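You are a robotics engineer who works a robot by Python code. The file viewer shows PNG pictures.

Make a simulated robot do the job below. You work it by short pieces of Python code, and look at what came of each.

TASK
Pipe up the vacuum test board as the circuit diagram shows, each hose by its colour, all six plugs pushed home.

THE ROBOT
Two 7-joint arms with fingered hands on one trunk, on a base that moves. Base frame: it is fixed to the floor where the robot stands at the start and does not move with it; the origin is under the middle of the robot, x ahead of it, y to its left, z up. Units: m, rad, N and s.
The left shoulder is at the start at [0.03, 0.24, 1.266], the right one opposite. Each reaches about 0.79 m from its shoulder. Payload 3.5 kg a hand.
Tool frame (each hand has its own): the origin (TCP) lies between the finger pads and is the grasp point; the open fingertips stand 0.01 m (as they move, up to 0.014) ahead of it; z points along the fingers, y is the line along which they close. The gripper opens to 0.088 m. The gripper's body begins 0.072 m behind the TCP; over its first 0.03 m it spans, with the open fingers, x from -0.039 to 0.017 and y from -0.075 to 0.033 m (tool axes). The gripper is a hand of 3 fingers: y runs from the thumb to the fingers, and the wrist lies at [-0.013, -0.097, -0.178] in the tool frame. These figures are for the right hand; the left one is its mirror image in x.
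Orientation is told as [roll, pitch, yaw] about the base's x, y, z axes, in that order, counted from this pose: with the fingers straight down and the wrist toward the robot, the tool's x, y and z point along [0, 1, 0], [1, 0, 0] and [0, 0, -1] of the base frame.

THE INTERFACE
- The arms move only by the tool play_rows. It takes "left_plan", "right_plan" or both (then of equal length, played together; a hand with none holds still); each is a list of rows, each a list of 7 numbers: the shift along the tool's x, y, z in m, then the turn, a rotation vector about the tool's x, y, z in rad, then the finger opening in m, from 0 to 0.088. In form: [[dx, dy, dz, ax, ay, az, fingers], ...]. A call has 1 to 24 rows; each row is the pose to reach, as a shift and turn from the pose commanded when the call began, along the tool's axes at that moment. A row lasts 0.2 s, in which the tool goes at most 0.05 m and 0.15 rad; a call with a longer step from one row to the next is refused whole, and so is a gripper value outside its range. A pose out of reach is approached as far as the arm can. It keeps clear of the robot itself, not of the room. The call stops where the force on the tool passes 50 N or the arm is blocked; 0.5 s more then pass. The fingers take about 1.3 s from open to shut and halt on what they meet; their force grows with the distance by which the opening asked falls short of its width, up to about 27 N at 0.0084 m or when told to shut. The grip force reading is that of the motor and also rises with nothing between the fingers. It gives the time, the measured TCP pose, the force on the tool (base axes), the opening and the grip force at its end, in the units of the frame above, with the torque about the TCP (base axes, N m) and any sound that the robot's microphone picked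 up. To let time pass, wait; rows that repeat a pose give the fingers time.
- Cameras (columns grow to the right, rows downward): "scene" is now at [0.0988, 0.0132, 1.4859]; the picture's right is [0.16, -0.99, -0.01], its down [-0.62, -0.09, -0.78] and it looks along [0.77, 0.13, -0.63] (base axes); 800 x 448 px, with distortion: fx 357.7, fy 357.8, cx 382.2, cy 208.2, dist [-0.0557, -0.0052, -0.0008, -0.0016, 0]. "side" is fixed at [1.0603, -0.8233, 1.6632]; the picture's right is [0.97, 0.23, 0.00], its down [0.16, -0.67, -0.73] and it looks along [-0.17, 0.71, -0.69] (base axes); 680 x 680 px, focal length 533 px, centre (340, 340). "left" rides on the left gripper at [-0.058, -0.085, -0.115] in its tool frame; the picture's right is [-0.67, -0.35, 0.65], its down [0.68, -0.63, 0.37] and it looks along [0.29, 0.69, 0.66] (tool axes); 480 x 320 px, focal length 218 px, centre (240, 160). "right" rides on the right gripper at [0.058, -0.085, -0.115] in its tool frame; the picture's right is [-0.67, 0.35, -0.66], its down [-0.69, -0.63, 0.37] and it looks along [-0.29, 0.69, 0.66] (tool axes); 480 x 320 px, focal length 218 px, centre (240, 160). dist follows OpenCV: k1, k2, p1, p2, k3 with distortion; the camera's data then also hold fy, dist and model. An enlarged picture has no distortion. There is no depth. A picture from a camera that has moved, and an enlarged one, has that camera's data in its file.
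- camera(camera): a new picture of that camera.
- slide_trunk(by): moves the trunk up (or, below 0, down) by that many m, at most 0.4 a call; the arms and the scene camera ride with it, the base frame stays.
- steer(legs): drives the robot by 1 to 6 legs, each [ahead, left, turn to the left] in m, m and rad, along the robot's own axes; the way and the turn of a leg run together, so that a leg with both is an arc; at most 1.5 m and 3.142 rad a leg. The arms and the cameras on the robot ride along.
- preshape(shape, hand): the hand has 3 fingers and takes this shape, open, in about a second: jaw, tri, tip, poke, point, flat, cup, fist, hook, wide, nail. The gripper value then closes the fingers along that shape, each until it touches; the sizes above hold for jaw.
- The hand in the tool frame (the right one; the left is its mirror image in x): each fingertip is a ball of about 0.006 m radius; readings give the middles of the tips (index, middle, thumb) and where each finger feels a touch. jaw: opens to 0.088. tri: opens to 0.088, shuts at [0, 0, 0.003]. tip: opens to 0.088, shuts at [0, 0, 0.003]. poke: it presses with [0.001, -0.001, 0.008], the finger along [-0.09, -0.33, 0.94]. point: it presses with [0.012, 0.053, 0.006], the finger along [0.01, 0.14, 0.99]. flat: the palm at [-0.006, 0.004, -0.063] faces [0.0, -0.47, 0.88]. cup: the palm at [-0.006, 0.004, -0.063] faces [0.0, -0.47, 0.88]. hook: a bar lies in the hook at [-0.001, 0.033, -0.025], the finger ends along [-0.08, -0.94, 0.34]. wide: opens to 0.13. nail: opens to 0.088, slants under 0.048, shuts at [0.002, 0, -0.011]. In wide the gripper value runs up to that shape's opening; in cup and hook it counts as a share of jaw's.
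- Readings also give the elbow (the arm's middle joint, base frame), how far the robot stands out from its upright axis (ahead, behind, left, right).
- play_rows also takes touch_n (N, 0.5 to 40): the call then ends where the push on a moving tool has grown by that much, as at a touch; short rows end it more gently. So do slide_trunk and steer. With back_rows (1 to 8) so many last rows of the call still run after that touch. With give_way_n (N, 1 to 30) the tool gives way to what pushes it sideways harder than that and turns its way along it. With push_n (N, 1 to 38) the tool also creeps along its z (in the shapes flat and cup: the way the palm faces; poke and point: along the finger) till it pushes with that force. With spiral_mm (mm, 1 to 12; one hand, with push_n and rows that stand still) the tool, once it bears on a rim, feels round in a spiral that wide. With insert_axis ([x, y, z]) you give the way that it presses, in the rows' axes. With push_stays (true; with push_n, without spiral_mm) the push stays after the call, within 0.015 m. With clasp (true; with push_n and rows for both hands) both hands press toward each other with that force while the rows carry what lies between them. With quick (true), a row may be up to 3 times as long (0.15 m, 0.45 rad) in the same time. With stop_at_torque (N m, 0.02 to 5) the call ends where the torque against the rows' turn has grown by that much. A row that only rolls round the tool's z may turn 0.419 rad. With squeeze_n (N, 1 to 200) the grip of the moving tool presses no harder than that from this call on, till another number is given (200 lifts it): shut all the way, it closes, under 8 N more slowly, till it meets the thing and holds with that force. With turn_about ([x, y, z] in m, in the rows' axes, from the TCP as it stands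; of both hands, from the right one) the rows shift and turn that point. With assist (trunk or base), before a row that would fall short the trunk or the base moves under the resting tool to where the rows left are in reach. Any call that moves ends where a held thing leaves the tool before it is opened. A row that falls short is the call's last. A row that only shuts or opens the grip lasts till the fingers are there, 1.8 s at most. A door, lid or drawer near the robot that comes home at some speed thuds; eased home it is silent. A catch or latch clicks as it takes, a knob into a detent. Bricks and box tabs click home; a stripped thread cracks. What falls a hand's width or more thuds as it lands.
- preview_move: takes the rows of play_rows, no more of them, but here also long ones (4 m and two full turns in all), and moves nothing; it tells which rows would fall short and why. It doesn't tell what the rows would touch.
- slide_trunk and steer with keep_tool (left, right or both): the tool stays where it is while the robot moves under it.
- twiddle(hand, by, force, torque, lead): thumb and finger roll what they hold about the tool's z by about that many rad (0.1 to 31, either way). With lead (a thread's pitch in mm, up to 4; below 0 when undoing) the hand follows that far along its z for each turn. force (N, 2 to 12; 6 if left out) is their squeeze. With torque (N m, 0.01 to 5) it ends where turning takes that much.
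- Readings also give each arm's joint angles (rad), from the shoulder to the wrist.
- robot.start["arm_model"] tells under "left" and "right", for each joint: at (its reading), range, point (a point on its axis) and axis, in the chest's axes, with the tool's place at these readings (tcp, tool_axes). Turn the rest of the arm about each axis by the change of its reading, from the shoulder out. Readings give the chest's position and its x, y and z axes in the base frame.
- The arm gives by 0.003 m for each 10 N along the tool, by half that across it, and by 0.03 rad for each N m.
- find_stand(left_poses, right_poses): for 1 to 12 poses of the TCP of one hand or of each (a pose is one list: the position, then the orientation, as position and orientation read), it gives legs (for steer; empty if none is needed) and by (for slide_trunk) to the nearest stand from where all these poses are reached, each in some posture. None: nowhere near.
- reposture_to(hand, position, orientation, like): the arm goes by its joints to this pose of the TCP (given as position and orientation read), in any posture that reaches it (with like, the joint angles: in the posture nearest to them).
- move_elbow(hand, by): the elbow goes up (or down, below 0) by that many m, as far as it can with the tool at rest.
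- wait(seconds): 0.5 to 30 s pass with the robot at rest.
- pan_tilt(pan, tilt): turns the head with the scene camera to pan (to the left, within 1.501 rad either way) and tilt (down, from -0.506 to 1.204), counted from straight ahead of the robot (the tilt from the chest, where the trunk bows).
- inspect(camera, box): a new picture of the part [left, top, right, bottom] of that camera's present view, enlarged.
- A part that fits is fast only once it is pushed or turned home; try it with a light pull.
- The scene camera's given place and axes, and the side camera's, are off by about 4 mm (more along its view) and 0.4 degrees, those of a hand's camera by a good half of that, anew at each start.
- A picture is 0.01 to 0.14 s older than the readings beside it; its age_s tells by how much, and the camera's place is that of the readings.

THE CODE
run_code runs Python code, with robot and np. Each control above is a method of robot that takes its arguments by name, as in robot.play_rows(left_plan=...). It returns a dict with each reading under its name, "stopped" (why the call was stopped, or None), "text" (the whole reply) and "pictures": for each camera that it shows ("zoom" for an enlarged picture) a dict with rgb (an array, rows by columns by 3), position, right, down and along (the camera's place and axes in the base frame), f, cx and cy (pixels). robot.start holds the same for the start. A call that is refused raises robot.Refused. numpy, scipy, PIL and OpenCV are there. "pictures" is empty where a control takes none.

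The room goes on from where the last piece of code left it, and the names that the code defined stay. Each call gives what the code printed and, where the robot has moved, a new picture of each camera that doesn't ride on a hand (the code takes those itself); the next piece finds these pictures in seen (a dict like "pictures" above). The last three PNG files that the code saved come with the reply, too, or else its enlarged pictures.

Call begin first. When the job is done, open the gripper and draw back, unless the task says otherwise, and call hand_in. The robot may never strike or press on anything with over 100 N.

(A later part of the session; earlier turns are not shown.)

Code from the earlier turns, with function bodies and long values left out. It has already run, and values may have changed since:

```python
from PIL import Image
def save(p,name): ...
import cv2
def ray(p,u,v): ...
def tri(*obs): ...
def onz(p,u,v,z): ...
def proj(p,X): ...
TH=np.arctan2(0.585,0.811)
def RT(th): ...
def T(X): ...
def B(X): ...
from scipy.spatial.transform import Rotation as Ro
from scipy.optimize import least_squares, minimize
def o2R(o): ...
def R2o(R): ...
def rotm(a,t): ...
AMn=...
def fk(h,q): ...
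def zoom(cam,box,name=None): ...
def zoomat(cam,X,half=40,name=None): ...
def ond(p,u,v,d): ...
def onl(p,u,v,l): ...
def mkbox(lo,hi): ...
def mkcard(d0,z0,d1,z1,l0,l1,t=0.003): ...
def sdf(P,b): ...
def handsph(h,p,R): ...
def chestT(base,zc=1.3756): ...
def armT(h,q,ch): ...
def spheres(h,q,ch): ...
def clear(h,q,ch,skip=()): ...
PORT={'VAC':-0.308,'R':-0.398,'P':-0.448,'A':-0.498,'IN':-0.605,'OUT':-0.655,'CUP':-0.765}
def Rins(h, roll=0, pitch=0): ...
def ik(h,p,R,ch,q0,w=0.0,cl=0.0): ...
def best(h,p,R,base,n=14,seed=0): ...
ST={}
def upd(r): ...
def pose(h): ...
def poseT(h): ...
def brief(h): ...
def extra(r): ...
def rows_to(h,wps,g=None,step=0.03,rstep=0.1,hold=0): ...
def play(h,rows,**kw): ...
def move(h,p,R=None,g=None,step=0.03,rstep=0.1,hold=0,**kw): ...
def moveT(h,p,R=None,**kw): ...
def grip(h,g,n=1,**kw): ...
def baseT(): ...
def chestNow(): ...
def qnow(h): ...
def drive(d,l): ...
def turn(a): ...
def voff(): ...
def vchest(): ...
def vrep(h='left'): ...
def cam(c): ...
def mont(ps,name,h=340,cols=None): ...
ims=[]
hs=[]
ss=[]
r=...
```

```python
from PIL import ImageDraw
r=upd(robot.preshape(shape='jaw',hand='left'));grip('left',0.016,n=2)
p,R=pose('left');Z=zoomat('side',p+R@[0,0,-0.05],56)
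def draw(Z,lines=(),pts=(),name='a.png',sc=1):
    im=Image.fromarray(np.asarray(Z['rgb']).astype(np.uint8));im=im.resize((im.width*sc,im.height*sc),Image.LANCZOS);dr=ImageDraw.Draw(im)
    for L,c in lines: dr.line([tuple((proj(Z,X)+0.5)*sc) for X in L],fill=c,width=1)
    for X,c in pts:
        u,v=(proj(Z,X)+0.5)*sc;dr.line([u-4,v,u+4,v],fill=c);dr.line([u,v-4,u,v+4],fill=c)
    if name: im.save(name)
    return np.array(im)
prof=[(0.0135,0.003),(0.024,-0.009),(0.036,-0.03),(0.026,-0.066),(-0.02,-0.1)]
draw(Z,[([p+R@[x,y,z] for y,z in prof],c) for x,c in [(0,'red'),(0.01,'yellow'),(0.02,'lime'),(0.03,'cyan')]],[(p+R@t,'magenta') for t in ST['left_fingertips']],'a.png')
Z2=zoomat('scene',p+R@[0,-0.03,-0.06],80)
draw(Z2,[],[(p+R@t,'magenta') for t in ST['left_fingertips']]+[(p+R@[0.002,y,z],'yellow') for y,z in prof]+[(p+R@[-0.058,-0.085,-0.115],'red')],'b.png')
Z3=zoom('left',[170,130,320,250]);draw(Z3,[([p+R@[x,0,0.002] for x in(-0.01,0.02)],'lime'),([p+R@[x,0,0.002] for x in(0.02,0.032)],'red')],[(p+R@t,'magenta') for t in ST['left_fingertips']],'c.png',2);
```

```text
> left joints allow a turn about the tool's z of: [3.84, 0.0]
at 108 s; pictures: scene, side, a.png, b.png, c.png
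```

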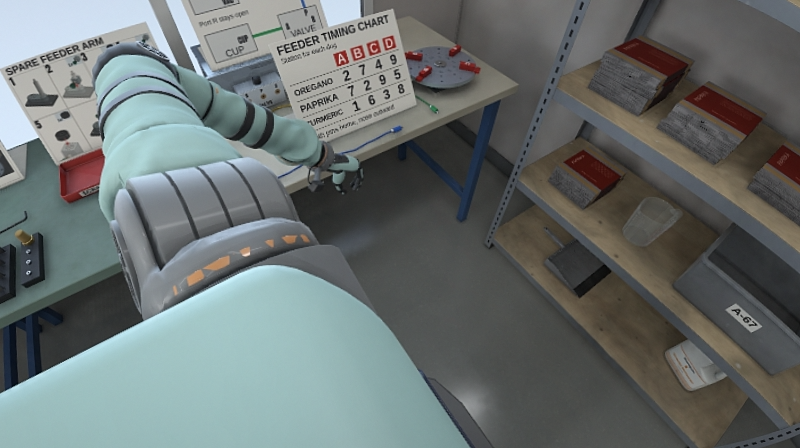

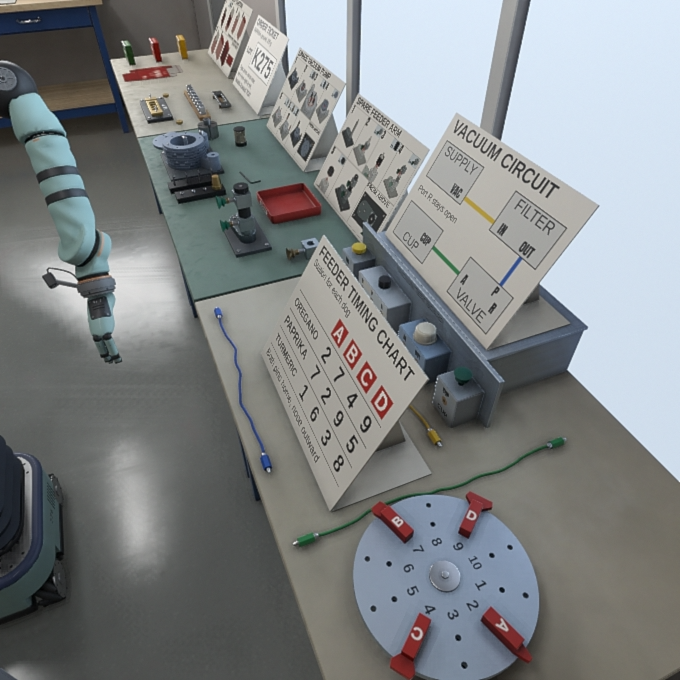

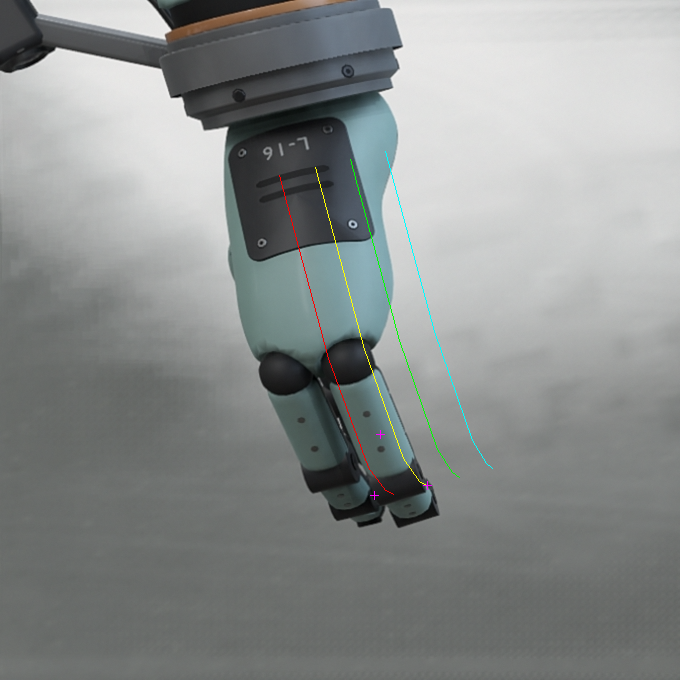

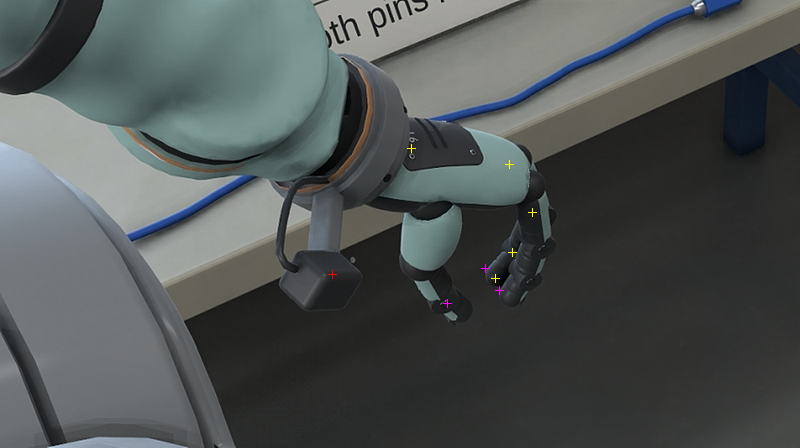

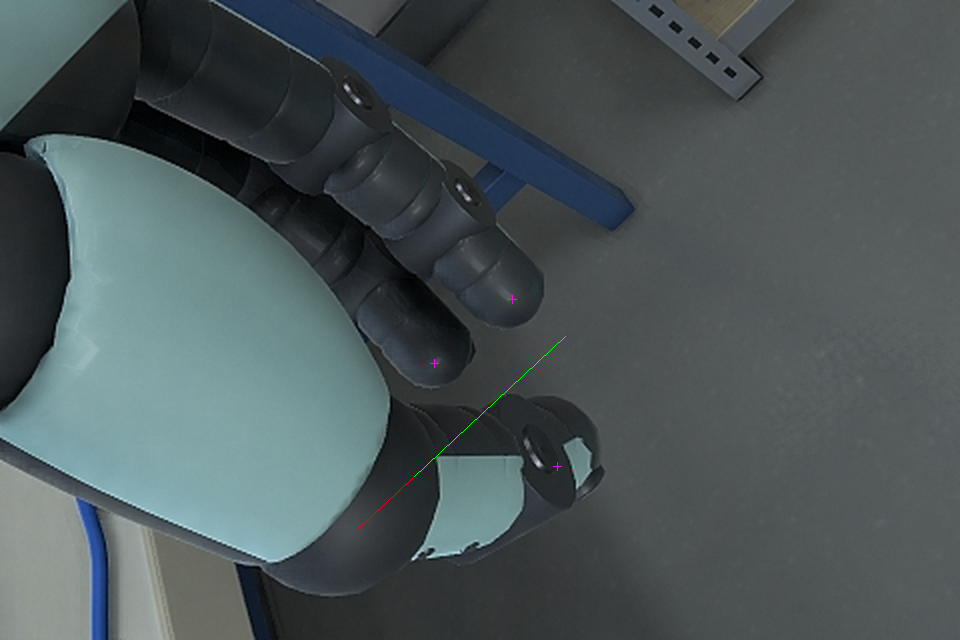

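```python
HS=np.array([[0.013,-0.055,-0.122,0.04],[0.01,-0.025,-0.095,0.027],[0.002,0.012,-0.075,0.022],[0.008,0.036,-0.028,0.008],[0,-0.037,-0.045,0.014],[-0.061,-0.091,-0.121,0.025],[0.013,-0.097,-0.178,0.06]])
def extra(r):
    known=('time','left_','right_','trunk travel','robot x','stands out','chest ','head pan','left joints allow','right joints allow')
    for ln in r['text'].split('\n'):
        if not ln.startswith(known) or 'touch' in ln: print('  >',ln)
def jac(h,q,ch):
    p,R,pts,ax=fk(h,q);c,Rc=ch
    J=np.vstack([Rc@np.cross(ax,p-pts).T,Rc@ax.T]);return Rc@p+c,Rc@R,J
def dik(h,q,p,R,ch,it=12):
    q=q.copy();rg=AMn[h]['rg']
    for i in range(it):
        pp,RR,J=jac(h,q,ch);e=np.r_[p-pp,Ro.from_matrix(R@RR.T).as_rotvec()*0.3];J=J*np.array([1,1,1,.3,.3,.3])[:,None]
        mar=np.minimum(q-rg[:,0],rg[:,1]-q);W=np.clip(mar/0.3,0.02,1)
        dq=W*(J.T@np.linalg.solve((J*W)@J.T+1e-5*np.eye(6),e));n=np.abs(dq).max()
        q=np.clip(q+dq*min(1,0.3/(n+1e-9)),rg[:,0]+.02,rg[:,1]-.02)
        if np.linalg.norm(e)<2e-4: break
    return q,np.linalg.norm(e)
def interp(pa,Ra,pb,Rb,step,rstep):
    rv=Ro.from_matrix(Ra.T@Rb).as_rotvec();n=max(1,int(np.ceil(max(np.linalg.norm(pb-pa)/step,np.linalg.norm(rv)/rstep))))
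    return [(pa+(pb-pa)*i/n,Ra@Ro.from_rotvec(rv*i/n).as_matrix()) for i in range(1,n+1)]
def sim(h,wps,q=None,ch=None,verbose=True):
    q=qnow(h) if q is None else np.array(q);ch=ch or chestNow();pa,Ra,_=armT(h,q,ch);worst=(9,);emax=0
    for pb,Rb in wps:
        pb=np.array(pb,float);Rb=Ra if Rb is None else Rb;w=(9,);em=0
        for p,R in interp(pa,Ra,pb,Rb,0.015,0.06):
            q,e=dik(h,q,p,R,ch);c=clear(h,q,ch)[0];w=min(w,c);em=max(em,e)
        if verbose: print('   sim',pb,'q',q.round(2),'elb',armT(h,q,ch)[2][3].round(3),w,round(em,4))
        pa,Ra=pb,Rb;worst=min(worst,w);emax=max(emax,em)
    return q,worst,emax
def rep(h='left'):
    brief(h);print('   clear',clear(h,qnow(h),chestNow())[:3])
def go(h,p,R=None,thr=0.008,seg=0.09,rseg=0.4,step=0.025,rstep=0.1,**kw):
    pa,Ra=poseT(h);p=np.array(p,float);R=Ra if R is None else R
    for pp,RR in interp(pa,Ra,p,R,seg,rseg):
        q,w,e=sim(h,[(pp,RR)],verbose=False)
        if w[0]<thr or e>0.004: print('!! not moving: predicted',w,round(e,4),'at',pp);rep(h);return False
        r=moveT(h,pp,RR,step=step,rstep=rstep,**kw)
        if r['stopped'] or np.linalg.norm(poseT(h)[0]-pp)>0.008: print('!! stopped');rep(h);return False
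    rep(h);return True
def Ry(a,roll=0,pitch=0): return RT(np.radians(a))@Rins('left',np.radians(roll),np.radians(pitch))
b=baseT()
moveT('right',[b[0]-0.3,b[1]-0.24,0.95],Rins('left'));rep('right')
print(ST['stands out'])
moveT('left',[b[0]+0.45,b[1]-0.3,1.22],Ry(0));rep()
r=upd(robot.move_elbow(hand='left',by=0.15));extra(r);rep()
```

```text
t=110.8 right pT=[-0.6188 -0.4348  0.9512] elbowT=[-0.7168 -0.0664  1.1565] F_T=[0.1 0.9 0. ] w=0.0879 gf=0.1 q=[-0.56  0.6  -0.18  2.3   0.5  -1.15  0.74] stop=None
   clear [(0.993, 'table', 'cam'), (1.092, 'chart', 'cam'), (1.116, 'feeder', 'cam')]
[0.31, 0.258, 0.648, 0.467]
t=115.0 left pT=[ 0.1312 -0.4942  1.2204] elbowT=[ 0.2107 -0.1238  1.3465] F_T=[-0.5  0.6  1.1] w=0.0167 gf=0.0 q=[-0.68  1.34  0.8   2.26  1.73 -1.37  0.76] stop=None
   clear [(0.435, 'feeder', 'fore0'), (0.488, 'table', 'fore0'), (0.492, 'prop', 'fing')]
  > left hand out of reach, approached as far as the arm can: row 1
t=116.2 left pT=[ 0.1304 -0.4944  1.2192] elbowT=[ 0.209  -0.1222  1.4303] F_T=[0.2 0.1 0. ] w=0.0167 gf=0.1 q=[-1.14  1.52  1.03  2.24  1.66 -1.    0.71] stop=None
   clear [(0.489, 'table', 'fing'), (0.493, 'prop', 'fing'), (0.499, 'feeder', 'fore0')]
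at 116 s; pictures: scene, side
```

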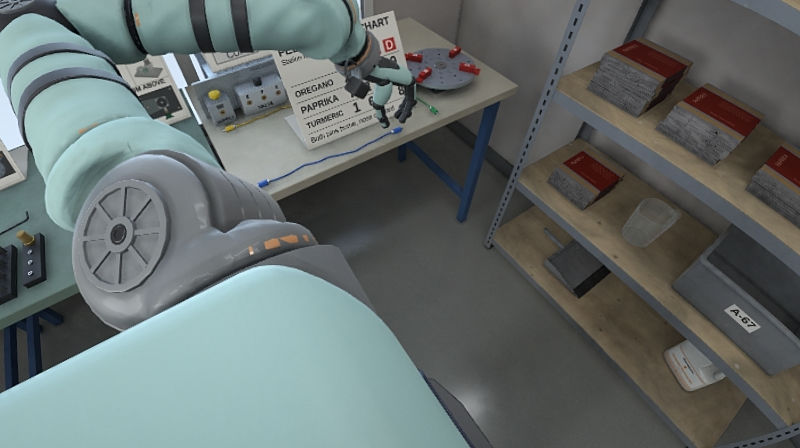

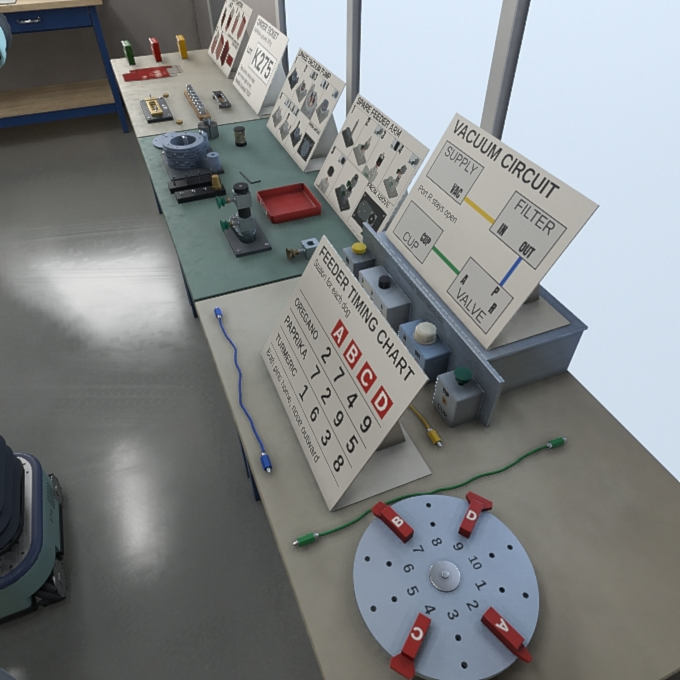

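```python
drive(0.10,-0.1)
upd(robot.pan_tilt(pan=1.1,tilt=0.85));rep()
Zs1=zoomat('scene',B([0.8,-0.42,0.89]),80,'a.png')
save(cam('left'),'b.png')
```

```text
base [ 0.1026 -0.1011 -1.5739] None
t=119.8 left pT=[ 0.5533 -0.3998  1.2203] elbowT=[ 0.6323 -0.0258  1.4276] F_T=[-0.3  0.1  0.1] w=0.0167 gf=0.0 q=[-1.14  1.52  1.03  2.24  1.66 -1.    0.71] stop=None
   clear [(0.171, 'chart', 'fing'), (0.228, 'prop', 'fing'), (0.344, 'feeder', 'thumb')]
at 120 s; pictures: scene, side, a.png, b.png
```

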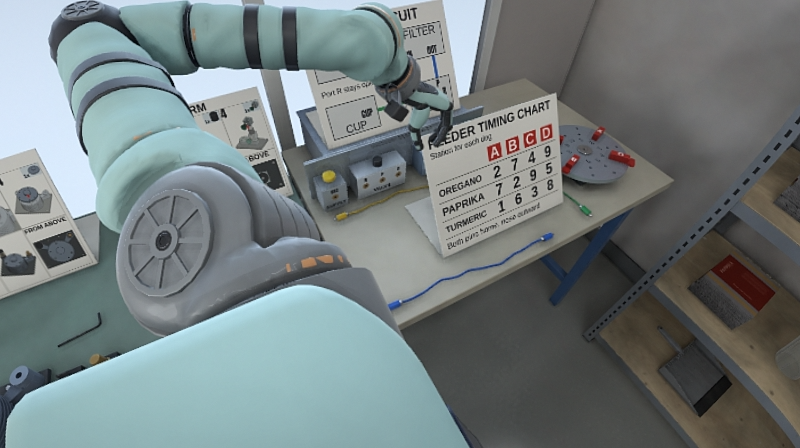

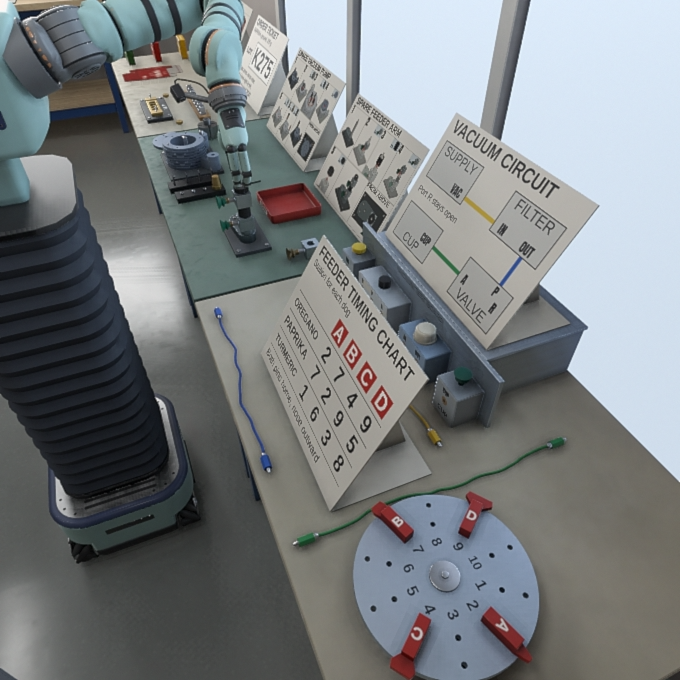

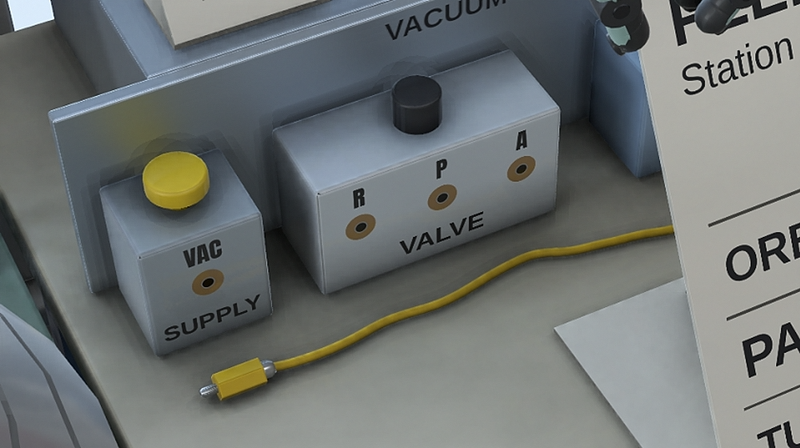

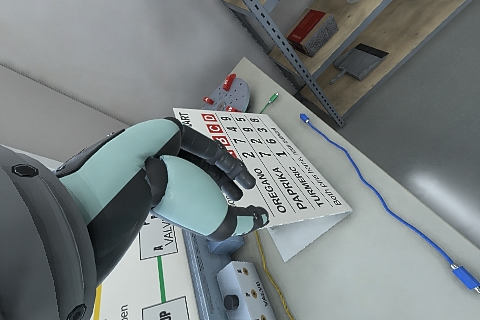

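```python
drive(0.19,-0.12)
print(ST['stands out'])
views=[((0.64,-0.37,1.1),Ry(20)),((0.66,-0.36,1.0),Ry(45)),((0.70,-0.33,0.96),Ry(80)),((0.72,-0.39,0.93),Ry(45)),((0.75,-0.38,0.94),Ry(20)),((0.74,-0.34,0.96),Ry(0)),((0.76,-0.36,0.96),Ry(20,-20))]
sim('left',views)
```

```text
base [ 0.1941 -0.1194 -1.5709] None
[0.346, 0.262, 0.6, 0.464]
   sim [ 0.64 -0.37  1.1 ] q [-1.1   1.53  0.51  2.39  0.81 -0.95  1.57] elb [ 0.729 -0.045  1.41 ] (0.064, 'chart', 'fing') 0.0
   sim [ 0.66 -0.36  1.  ] q [-0.49  1.45 -0.31  2.25  0.59 -1.3   2.2 ] elb [ 0.734 -0.082  1.334] (0.068, 'chart', 'fing') 0.0001
   sim [ 0.7  -0.33  0.96] q [-0.43  1.19 -0.28  2.09  0.81 -1.74  2.6 ] elb [ 0.712 -0.064  1.263] (0.078, 'knobs', 'fing') 0.0
   sim [ 0.72 -0.39  0.93] q [-0.3   1.32 -0.48  1.86  0.48 -1.01  1.99] elb [ 0.725 -0.097  1.287] (0.053, 'boxes', 'fing') 0.0
   sim [ 0.75 -0.38  0.94] q [-0.37  1.5  -0.54  1.74  0.24 -0.4   1.68] elb [ 0.737 -0.101  1.339] (0.04, 'knobs', 'fing') 0.0
   sim [ 0.74 -0.34  0.96] q [-0.68  1.55 -0.29  1.76 -0.1  -0.05  1.56] elb [ 0.736 -0.073  1.369] (0.044, 'knobs', 'fing') 0.0
   sim [ 0.76 -0.36  0.96] q [-0.75  0.98  0.07  1.78 -0.28 -0.26  1.53] elb [0.675 0.021 1.254] (0.053, 'knobs', 'fing') 0.0
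at 121 s; pictures: scene, side
```

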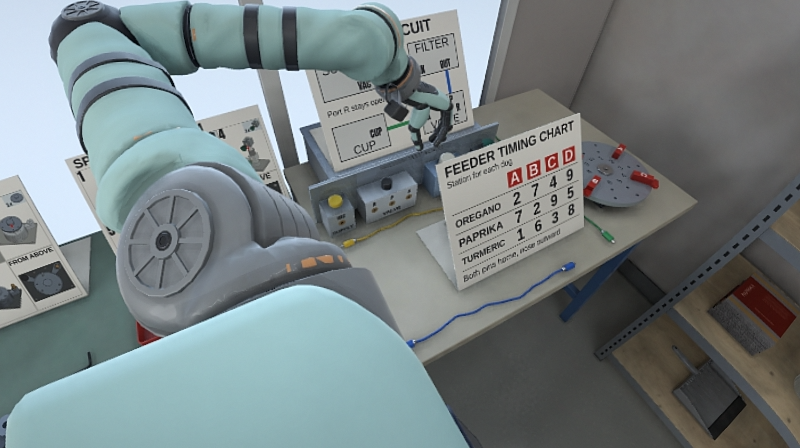

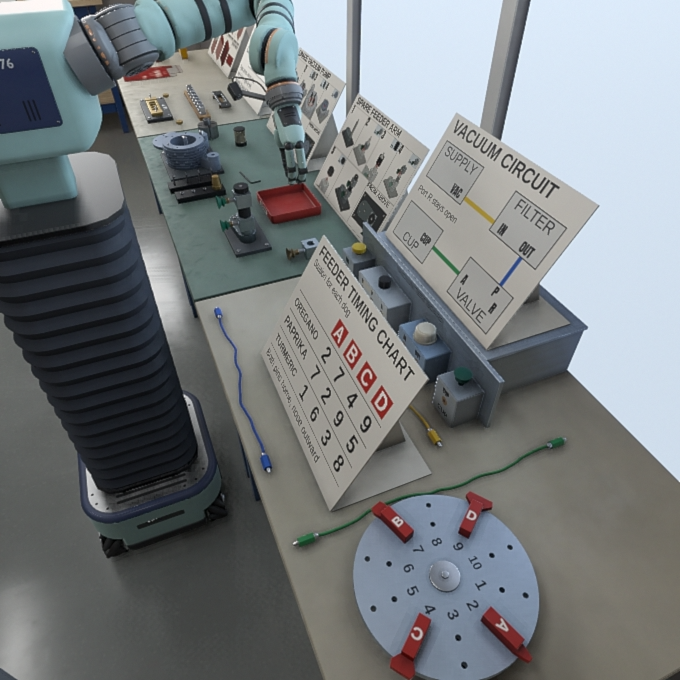

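```python
PP={k:np.array([0.804,v,0.891]) for k,v in PORT.items()}
OBS=[];THUMBS=[]
def find_port(Z,X):
    rgb=np.asarray(Z['rgb']).astype(np.uint8);f=cv2.GaussianBlur(rgb,(5,5),0).astype(float)
    r,g,b=f[...,0],f[...,1],f[...,2]
    m=((r>1.08*g)&(g>1.15*b)&(b>0.25*r)&(r>30)).astype(np.uint8)
    m=cv2.morphologyEx(m,cv2.MORPH_OPEN,np.ones((2,2),np.uint8))
    cs,_=cv2.findContours(m,cv2.RETR_EXTERNAL,cv2.CHAIN_APPROX_NONE)
    uv=proj(Z,X);dist=np.linalg.norm(X-Z['position']);rad=Z['f']*0.009/dist;bestc=None
    n=RT(TH)[:,0];cosv=abs((X-Z['position'])@n)/dist
    for c in cs:
        if len(c)<25: continue
        el=cv2.fitEllipse(c);A=cv2.contourArea(c);Ae=np.pi*el[1][0]*el[1][1]/4
        if not(0.93<A/Ae<1.07) or not(0.6<A/(np.pi*rad*rad*cosv)<2.2): continue
        # back-project contour on to the face plane and fit a circle there
        P=np.array([T(ond(Z,u,v,T(X)[0]))[1:] for u,v in c[::2,0,:].astype(float)])
        s=np.linalg.lstsq(np.c_[2*P,np.ones(len(P))],(P**2).sum(1),rcond=None)[0];cc=s[:2];rr=np.linalg.norm(P-cc,axis=1)
        e=np.linalg.norm(cc-T(X)[1:])
        if rr.std()<0.0005 and e<0.02 and (bestc is None or e<bestc[0]): bestc=(e,proj(Z,B([T(X)[0],*cc])),rr.mean(),rr.std())
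    return bestc
def meta(Z): return {k:v for k,v in Z.items() if k!='rgb'}
def look_ports(c,names=None,half=40):
    P=cam(c);H,W=P['rgb'].shape[:2];got=[]
    for k in names or PP:
        X=B(PP[k]);d=X-P['position']
        if d@P['along']<0.03: continue
        u,v=proj(P,X)
        if not(8<u<W-8 and 8<v<H-8): continue
        hh=half*H/W;u=np.clip(u,half,W-half);v=np.clip(v,hh,H-hh)
        Z=zoom(c,[u-half,v-hh,u+half,v+hh]);b=find_port(Z,X)
        if b:
            OBS.append(dict(cam=c,port=k,Z=meta(Z),uv=b[1],base=baseT(),q=qnow('left')));got.append((k,T(ond(Z,*b[1],PP[k][0]))[1:].round(4),round(b[2],4),round(b[3],5)))
            im=np.asarray(Z['rgb']).astype(np.uint8).copy();cv2.drawMarker(im,tuple(int(round(x)) for x in b[1]),(255,0,0),cv2.MARKER_CROSS,12);THUMBS.append(im)
    for g in got: print('    ',c,g)
    return P
look_ports('scene',half=67);look_ports('side',['CUP'],half=57)
Ps=[]
for p,R in views[:3]:
    if not go('left',p,R): break
    Ps.append(look_ports('left'))
mont(Ps,'a.png',320);mont(THUMBS,'b.png',160,cols=6)
```

```text
scene ('VAC', array([-0.3101,  0.8931]), np.float64(0.0087), np.float64(0.00016))
     scene ('R', array([-0.3997,  0.894 ]), np.float64(0.0085), np.float64(0.00017))
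     scene ('P', array([-0.4497,  0.8942]), np.float64(0.0086), np.float64(0.00016))
     scene ('A', array([-0.4996,  0.8947]), np.float64(0.0086), np.float64(0.00016))
     side ('CUP', array([-0.7689,  0.8975]), np.float64(0.0086), np.float64(0.00017))
t=123.6 left pT=[ 0.6388 -0.371   1.0998] elbowT=[ 0.7045 -0.0094  1.3252] F_T=[ 0.1 -0.7  0.5] w=0.0167 gf=0.1 q=[-0.82  1.22  0.42  2.39  1.   -1.18  1.26] stop=None
   clear [(0.07, 'chart', 'fing'), (0.155, 'prop', 'fing'), (0.228, 'knobs', 'fing')]
Traceback (most recent call last):
  File "code19", line 41, in <module>
    Ps.append(look_ports('left'))
              ~~~~~~~~~~^^^^^^^^
  File "code19", line 31, in look_ports
    Z=zoom(c,[u-half,v-hh,u+half,v+hh]);b=find_port(Z,X)
                                          ~~~~~~~~~^^^^^
  File "code19", line 15, in find_port
    if not(0.93<A/Ae<1.07) or not(0.6<A/(np.pi*rad*rad*cosv)<2.2): continue
                ~^~~
ZeroDivisionError: float division by zero
at 124 s; pictures: scene, side, 125_zoom.png, 126_zoom.png, 127_zoom.png
```

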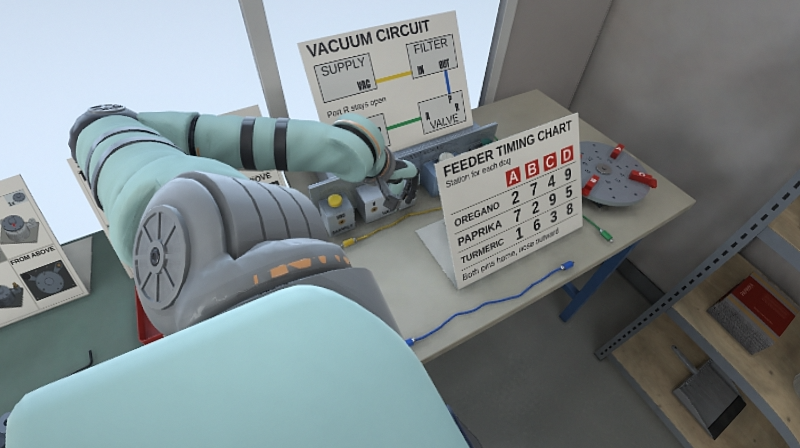

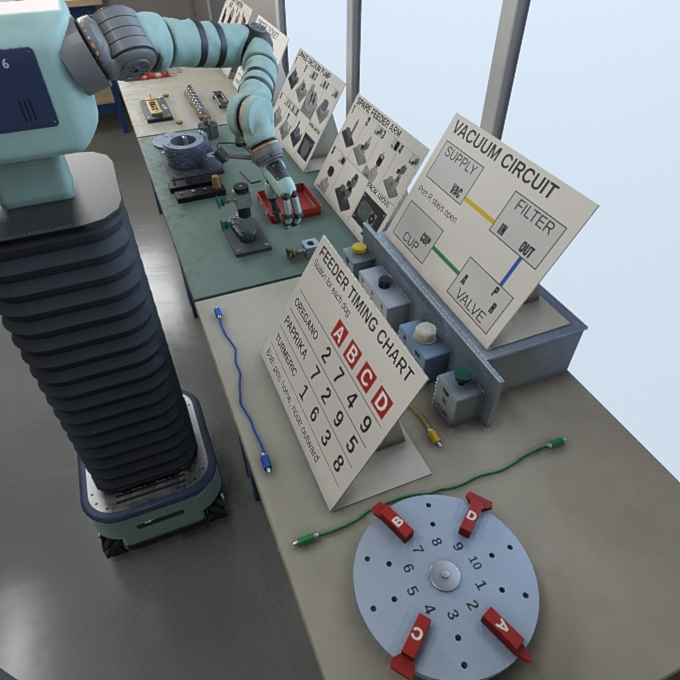

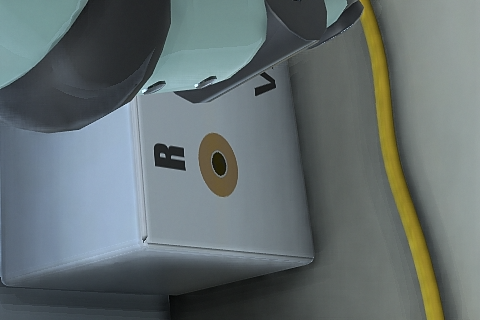

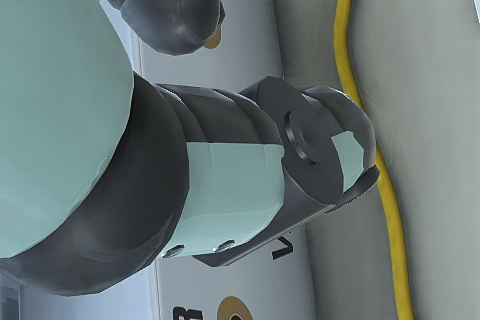

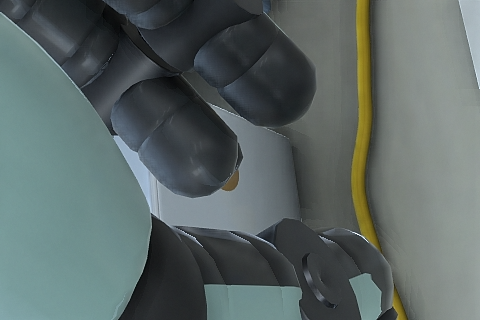

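```python
import inspect as _i
_old=find_port
def find_port(Z,X):
    rgb=np.asarray(Z['rgb']).astype(np.uint8);f=cv2.GaussianBlur(rgb,(5,5),0).astype(float)
    r,g,b=f[...,0],f[...,1],f[...,2]
    m=((r>1.08*g)&(g>1.15*b)&(b>0.25*r)&(r>30)).astype(np.uint8)
    m=cv2.morphologyEx(m,cv2.MORPH_OPEN,np.ones((3,3),np.uint8))
    cs,_=cv2.findContours(m,cv2.RETR_EXTERNAL,cv2.CHAIN_APPROX_NONE)
    dist=np.linalg.norm(X-Z['position']);rad=Z['f']*0.009/dist;bestc=None
    n=RT(TH)[:,0];cosv=abs((X-Z['position'])@n)/dist
    for c in cs:
        A=cv2.contourArea(c)
        if len(c)<25 or A<60: continue
        el=cv2.fitEllipse(c);Ae=np.pi*el[1][0]*el[1][1]/4+1e-9
        if not(0.93<A/Ae<1.07): continue
        P=np.array([T(ond(Z,u,v,T(X)[0]))[1:] for u,v in c[::2,0,:].astype(float)])
        s=np.linalg.lstsq(np.c_[2*P,np.ones(len(P))],(P**2).sum(1),rcond=None)[0];cc=s[:2];rr=np.linalg.norm(P-cc,axis=1)
        e=np.linalg.norm(cc-T(X)[1:])
        if rr.std()<0.00045 and 0.0075<rr.mean()<0.0105 and e<0.02 and (bestc is None or e<bestc[0]): bestc=(e,proj(Z,B([T(X)[0],*cc])),float(rr.mean()),float(rr.std()))
    return bestc
Ps=[]
for p,R in views[1:]:
    if not go('left',p,R): break
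    Ps.append(look_ports('left'))
mont(Ps,'a.png',320,cols=3);mont(THUMBS,'b.png',160,cols=6)
```

```text
t=126.5 left pT=[ 0.6603 -0.3635  1.0003] elbowT=[ 0.663  -0.0053  1.2217] F_T=[-0.5  0.2 -0.2] w=0.0167 gf=0.1 q=[-0.59  0.92  0.07  2.22  0.64 -1.43  1.64] stop=None
   clear [(0.086, 'chart', 'palm2'), (0.139, 'knobs', 'fing'), (0.145, 'boxes', 'fing')]
     left ('VAC', array([-0.307 ,  0.8998]), 0.0084, 0.0001)
     left ('A', array([-0.491 ,  0.9004]), 0.0083, 0.00011)
     left ('IN', array([-0.595 ,  0.9009]), 0.0081, 0.00016)
     left ('OUT', array([-0.6472,  0.901 ]), 0.0081, 0.0002)
t=128.9 left pT=[ 0.7015 -0.3305  0.9594] elbowT=[ 0.6043 -0.0163  1.1574] F_T=[-0.5  0.2  0.5] w=0.0167 gf=0.0 q=[-0.48  0.64  0.13  2.07  0.59 -1.82  2.05] stop=None
   clear [(0.078, 'knobs', 'fing'), (0.083, 'boxes', 'fing'), (0.089, 'chart', 'cam')]
     left ('R', array([-0.3933,  0.9001]), 0.0083, 8e-05)
     left ('P', array([-0.4415,  0.9001]), 0.0083, 9e-05)
     left ('A', array([-0.4896,  0.9002]), 0.0084, 9e-05)
t=132.0 left pT=[ 0.7187 -0.3892  0.9297] elbowT=[ 0.6698 -0.0441  1.2129] F_T=[ 0.   0.7 -0.4] w=0.0167 gf=0.1 q=[-0.44  0.95 -0.06  1.84  0.54 -1.1   1.51] stop=None
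   clear [(0.055, 'boxes', 'fing'), (0.057, 'knobs', 'fing'), (0.087, 'chart', 'cam')]
     left ('VAC', array([-0.309 ,  0.8986]), 0.0084, 7e-05)
     left ('A', array([-0.4907,  0.8993]), 0.0083, 0.0001)
     left ('IN', array([-0.5933,  0.8997]), 0.0081, 0.00013)
     left ('OUT', array([-0.6446,  0.8998]), 0.0081, 0.00016)
t=134.1 left pT=[ 0.7513 -0.3792  0.9406] elbowT=[ 0.7125 -0.0618  1.3027] F_T=[ 0.3 -0.1 -0.4] w=0.0167 gf=0.0 q=[-0.52  1.3  -0.2   1.71  0.66 -0.46  1.07] stop=None
   clear [(0.04, 'knobs', 'fing'), (0.047, 'boxes', 'fing'), (0.083, 'board', 'fing')]
     left ('A', array([-0.4872,  0.9019]), 0.0081, 0.00015)
     left ('OUT', array([-0.6395,  0.9028]), 0.0076, 0.00027)
t=135.4 left pT=[ 0.7379 -0.3382  0.9598] elbowT=[ 0.7276 -0.0674  1.3669] F_T=[-0.1  0.4  0.5] w=0.0167 gf=0.1 q=[-0.69  1.52 -0.26  1.74  0.58 -0.03  0.85] stop=None
   clear [(0.069, 'knobs', 'fing'), (0.076, 'boxes', 'fing'), (0.107, 'board', 'fing')]
     left ('VAC', array([-0.3035,  0.9029]), 0.0083, 9e-05)
t=137.5 left pT=[ 0.7613 -0.3609  0.9605] elbowT=[0.6446 0.0301 1.2323] F_T=[ 0.3 -0.7 -0.7] w=0.0167 gf=0.0 q=[-0.72  0.86  0.18  1.75  0.34 -0.21  0.77] stop=None
   clear [(0.054, 'knobs', 'fing'), (0.072, 'boxes', 'fing'), (0.077, 'feeder', 'fore6')]
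     left ('P', array([-0.4369,  0.9021]), 0.008, 0.00012)
     left ('A', array([-0.4838,  0.9022]), 0.008, 0.00017)
at 138 s; pictures: scene, side, a.png, b.png
```

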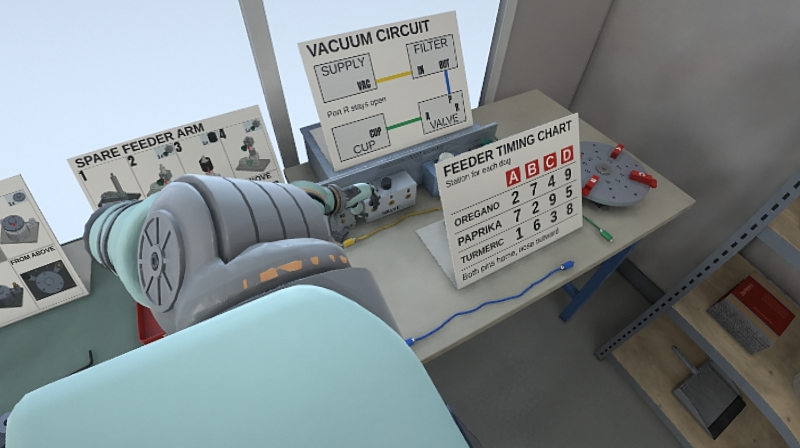

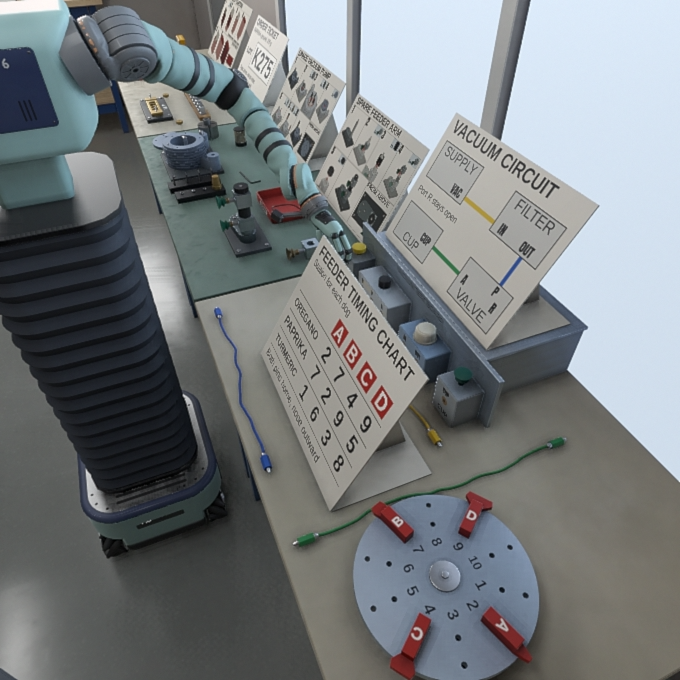

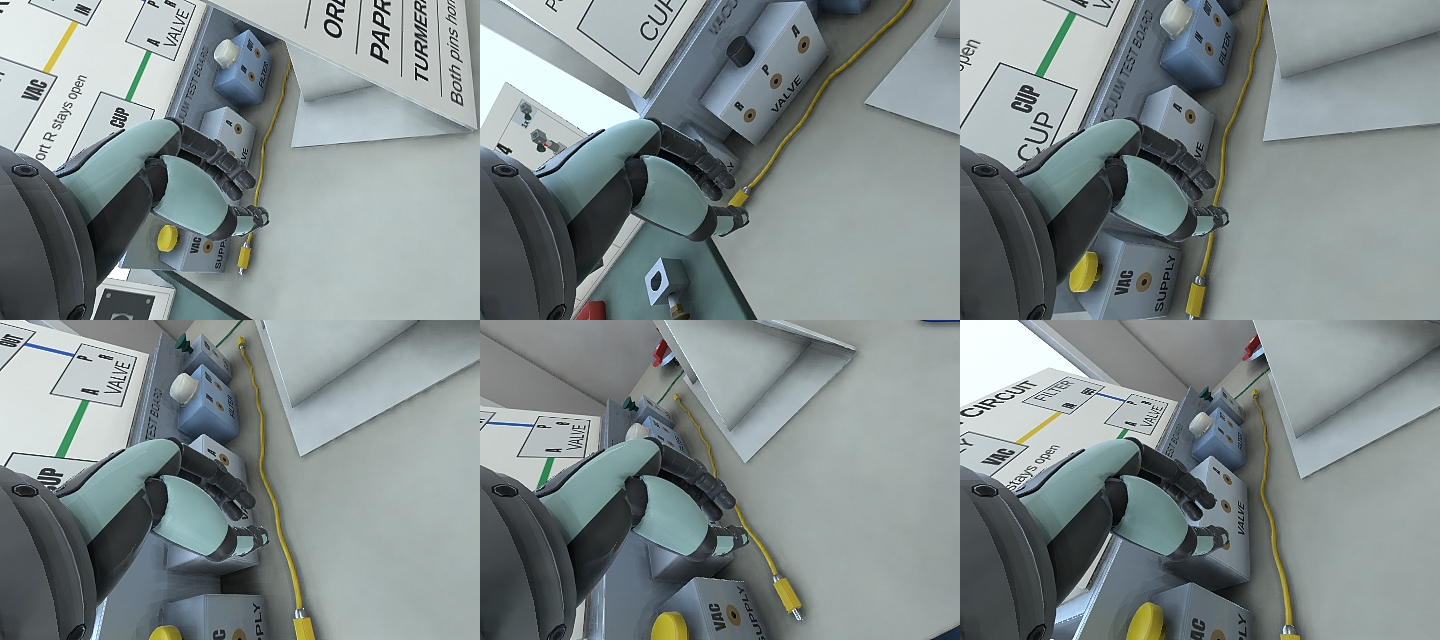

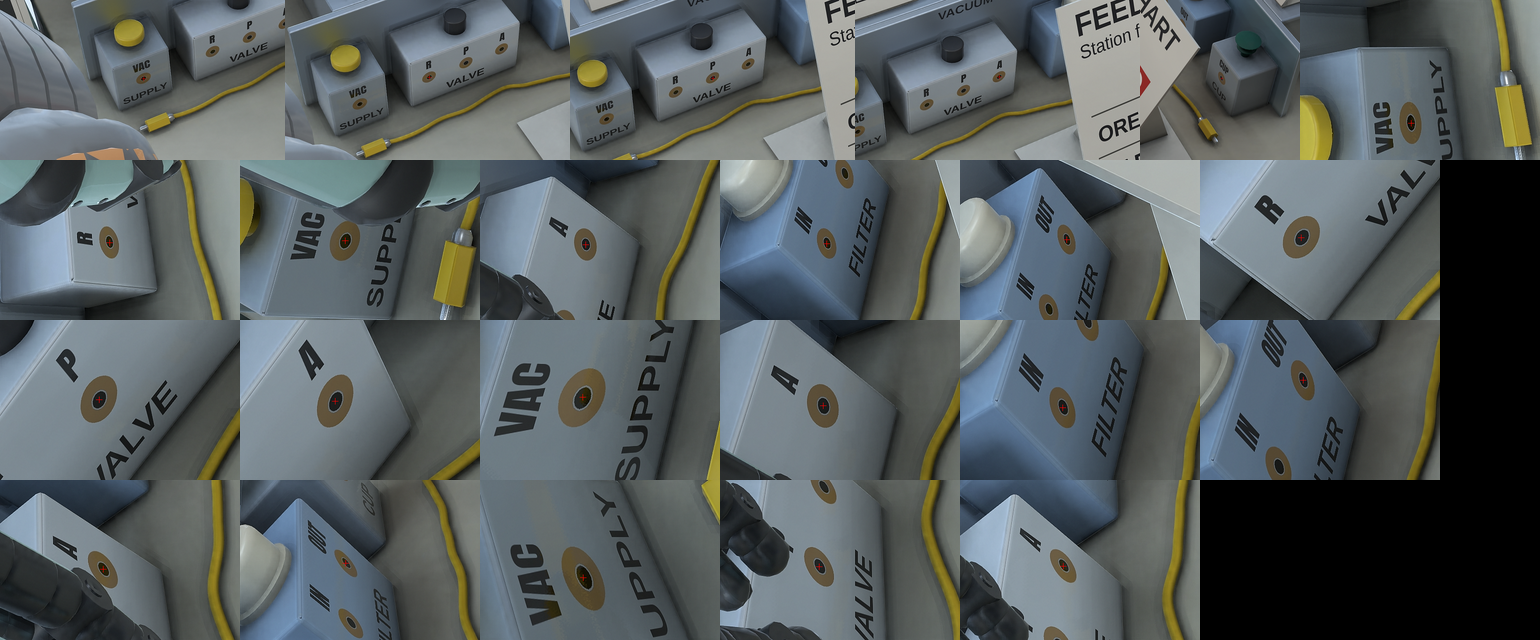

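```python
v2=[((0.73,-0.38,0.96),Ry(35,-20,0)),((0.71,-0.38,0.95),Ry(50,0,-25)),((0.70,-0.35,0.95),Ry(60,20,-15)),((0.69,-0.36,0.94),Ry(60,-25,0)),((0.68,-0.34,0.97),Ry(50,0,20))]
q,w,e=sim('left',v2)
if w[0]>0.02:
  for p,R in v2:
    if not go('left',p,R,thr=0.02): break
    look_ports('left')
CAL={c:np.zeros(6) for c in('left','scene','side','right')}
def corr(Z,c,x=None):
    x=CAL[c] if x is None else x;M=np.stack([Z['right'],Z['down'],Z['along']],1);M=Ro.from_matrix(M).as_matrix();M2=M@Ro.from_rotvec(x[3:]).as_matrix()
    Z=dict(Z);Z['position']=np.array(Z['position'])+M@x[:3];Z['right'],Z['down'],Z['along']=M2.T;return Z
names=list(PORT)
def bundle(obs,show=True):
    def ports(x): return {k:np.array([x[0]+x[1]*(x[3+i]+0.5),x[3+i],x[2]]) for i,k in enumerate(names)}
    def res(x,raw=False):
        P=ports(x);C={'left':x[10:16],'scene':x[16:22],'side':x[22:28]};out=[]
        for o in obs:
            Z=corr(o['Z'],o['cam'],C[o['cam']]);X=B(P[o['port']]);dist=np.linalg.norm(X-Z['position'])
            e=(proj(Z,X)-o['uv'])/Z['f']*dist;out.append(e if raw else e/(0.0004 if o['cam']=='left' else 0.001))
        if raw: return out
        pr=[x[10:13]/0.002,x[13:16]/0.005,x[16:19]/0.004,x[19:22]/0.007,x[22:25]/0.004,x[25:28]/0.007,(x[3:10]-[PORT[k] for k in names])/0.02]
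        return np.concatenate(out+pr)
    x0=np.r_[0.806,0,0.895,[PORT[k] for k in names],np.zeros(18)];s=least_squares(res,x0,x_scale=0.001,loss='soft_l1',f_scale=2);x=s.x
    sd=np.sqrt(np.diag(np.linalg.inv(s.jac.T@s.jac)))
    PP.update(ports(x));CAL.update(left=x[10:16],scene=x[16:22],side=x[22:28])
    print('slope',x[1],'sd',sd[:16]);print(PP);print(CAL)
    E=res(x,True)
    if show: print([(o['cam'][:2],o['port'],(e*1000).round(1).tolist()) for o,e in zip(obs,E)])
    print('rms',np.sqrt(np.mean(np.square(E))))
bundle(OBS)
```

```text
sim [ 0.73 -0.38  0.96] q [-0.57  0.49  0.29  1.91  0.2  -0.67  0.87] elb [0.568 0.021 1.148] (0.057, 'knobs', 'fing') 0.0
   sim [ 0.71 -0.38  0.95] q [-0.2   0.28  0.28  1.88  0.16 -1.72  1.  ] elb [ 0.52  -0.09   1.091] (0.044, 'feeder', 'fore0') 0.0
   sim [ 0.7  -0.35  0.95] q [-0.05  0.16  0.63  1.84  0.56 -2.1   0.97] elb [ 0.497 -0.134  1.082] (0.044, 'feeder', 'fore0') 0.0
   sim [ 0.69 -0.36  0.94] q [-0.49  0.05  0.27  1.96 -0.46 -0.92  1.33] elb [ 0.447 -0.004  1.099] (0.044, 'feeder', 'fore4') 0.0
   sim [ 0.68 -0.34  0.97] q [-0.7   0.54  0.34  2.06  0.72 -0.94  1.13] elb [0.577 0.052 1.176] (0.043, 'feeder', 'fore4') 0.0
t=138.6 left pT=[ 0.7294 -0.3794  0.9601] elbowT=[0.5637 0.0188 1.1477] F_T=[-0.3 -0.1  0. ] w=0.0167 gf=0.0 q=[-0.58  0.48  0.29  1.92  0.2  -0.68  0.87] stop=None
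   clear [(0.065, 'feeder', 'fore4'), (0.075, 'knobs', 'fing'), (0.085, 'boxes', 'fing')]
     left ('P', array([-0.441 ,  0.8996]), 0.0081, 0.0003)
     left ('A', array([-0.4886,  0.9   ]), 0.0082, 0.0001)
     left ('IN', array([-0.5909,  0.9003]), 0.008, 0.00017)
     left ('OUT', array([-0.6421,  0.9005]), 0.0079, 0.00019)
t=141.6 left pT=[ 0.7086 -0.3804  0.9503] elbowT=[ 0.5232 -0.0906  1.093 ] F_T=[-0.3  0.1  0.2] w=0.0167 gf=0.1 q=[-0.21  0.28  0.28  1.89  0.17 -1.72  1.01] stop=None
   clear [(0.044, 'feeder', 'fore0'), (0.06, 'chart', 'flange'), (0.077, 'knobs', 'fing')]
     left ('VAC', array([-0.3093,  0.8976]), 0.0084, 7e-05)
     left ('P', array([-0.4435,  0.8979]), 0.0083, 6e-05)
     left ('A', array([-0.4912,  0.8979]), 0.0083, 7e-05)
t=143.8 left pT=[ 0.7    -0.3511  0.9495] elbowT=[ 0.5042 -0.1326  1.0868] F_T=[ 0.1  0.  -0.2] w=0.0167 gf=0.0 q=[-0.08  0.21  0.6   1.84  0.62 -2.12  1.03] stop=None
   clear [(0.045, 'feeder', 'fore0'), (0.055, 'chart', 'cam'), (0.067, 'boxes', 'fing')]
     left ('R', array([-0.3939,  0.8996]), 0.0083, 8e-05)
     left ('P', array([-0.4419,  0.8997]), 0.0083, 8e-05)
     left ('A', array([-0.4896,  0.8997]), 0.0084, 9e-05)
t=147.0 left pT=[ 0.6893 -0.3586  0.9388] elbowT=[0.4867 0.0054 1.1148] F_T=[ 0.2 -0.  -0.2] w=0.0167 gf=0.0 q=[-0.52  0.21  0.15  1.96 -0.42 -1.05  1.54] stop=None
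   clear [(0.039, 'feeder', 'fore4'), (0.098, 'boxes', 'fing'), (0.099, 'knobs', 'fing')]
     left ('P', array([-0.4419,  0.8981]), 0.0083, 7e-05)
     left ('A', array([-0.4899,  0.8982]), 0.0083, 8e-05)
     left ('IN', array([-0.5931,  0.8985]), 0.0082, 0.0001)
     left ('OUT', array([-0.6449,  0.8987]), 0.0082, 0.00012)
t=149.4 left pT=[ 0.6804 -0.3412  0.9713] elbowT=[0.6095 0.049  1.2063] F_T=[ 0.8 -0.1  0.1] w=0.0167 gf=0.1 q=[-0.75  0.69  0.25  2.07  0.61 -0.86  1.34] stop=None
   clear [(0.098, 'knobs', 'fing'), (0.101, 'boxes', 'fing'), (0.101, 'feeder', 'fore5')]
     left ('A', array([-0.4876,  0.9013]), 0.0082, 0.00012)
     left ('IN', array([-0.5909,  0.9016]), 0.0079, 0.00023)
     left ('OUT', array([-0.6426,  0.9018]), 0.0078, 0.00021)
slope -0.0030486127758355733 sd [0.0004 0.0022 0.0004 0.0004 0.0004 0.0004 0.0005 0.0008 0.001  0.0088 0.0006 0.0005 0.0005 0.0014 0.0017 0.0012]
{'VAC': array([ 0.8105, -0.3042,  0.8946]), 'R': array([ 0.8108, -0.3944,  0.8946]), 'P': array([ 0.811 , -0.4447,  0.8946]), 'A': array([ 0.8111, -0.4948,  0.8946]), 'IN': array([ 0.8114, -0.6026,  0.8946]), 'OUT': array([ 0.8116, -0.6568,  0.8946]), 'CUP': array([ 0.8119, -0.7651,  0.8946])}
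{'left': array([-0.0006, -0.001 , -0.004 , -0.0045,  0.0009,  0.0011]), 'scene': array([-0.0023, -0.001 , -0.0006,  0.0024, -0.006 ,  0.002 ]), 'side': array([ 0.001 , -0.0007, -0.0001,  0.0023,  0.0033, -0.0008]), 'right': array([0., 0., 0., 0., 0., 0.])}
[('sc', 'VAC', [-0.3, -0.2]), ('sc', 'R', [-0.1, 0.0]), ('sc', 'P', [0.1, -0.0]), ('sc', 'A', [0.2, 0.1]), ('si', 'CUP', [0.1, -0.0]), ('le', 'VAC', [-1.5, 0.1]), ('le', 'R', [-1.3, 0.3]), ('le', 'VAC', [0.4, -0.4]), ('le', 'A', [0.0, 0.1]), ('le', 'IN', [-0.2, 0.4]), ('le', 'OUT', [-0.2, 0.4]), ('le', 'R', [-0.2, -0.0]), ('le', 'P', [-0.5, 0.1]), ('le', 'A', [-0.7, 0.2]), ('le', 'VAC', [0.1, 0.4]), ('le', 'A', [-0.1, 0.6]), ('le', 'IN', [-0.2, 0.5]), ('le', 'OUT', [-0.2, 0.3]), ('le', 'A', [0.3, 0.7]), ('le', 'OUT', [0.4, 0.9]), ('le', 'VAC', [0.7, -0.8]), ('le', 'P', [0.3, 0.2]), ('le', 'A', [0.3, -0.0]), ('le', 'P', [-0.1, -0.2]), ('le', 'A', [0.1, -0.1]), ('le', 'IN', [0.1, -0.3]), ('le', 'OUT', [0.1, -0.6]), ('le', 'VAC', [-0.2, 0.5]), ('le', 'P', [-0.3, 0.2]), ('le', 'A', [-0.4, -0.1]), ('le', 'R', [0.2, -0.4]), ('le', 'P', [0.1, -0.5]), ('le', 'A', [-0.0, -0.8]), ('le', 'P', [0.2, 0.0]), ('le', 'A', [0.3, -0.1]), ('le', 'IN', [0.4, -0.2]), ('le', 'OUT', [0.6, -0.4]), ('le', 'A', [0.4, -0.4]), ('le', 'IN', [0.0, -0.3]), ('le', 'OUT', [-0.1, -0.3])]
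rms 0.0004074122866436683
at 149 s; pictures: scene, side, 222_zoom.png, 223_zoom.png, 224_zoom.png
```

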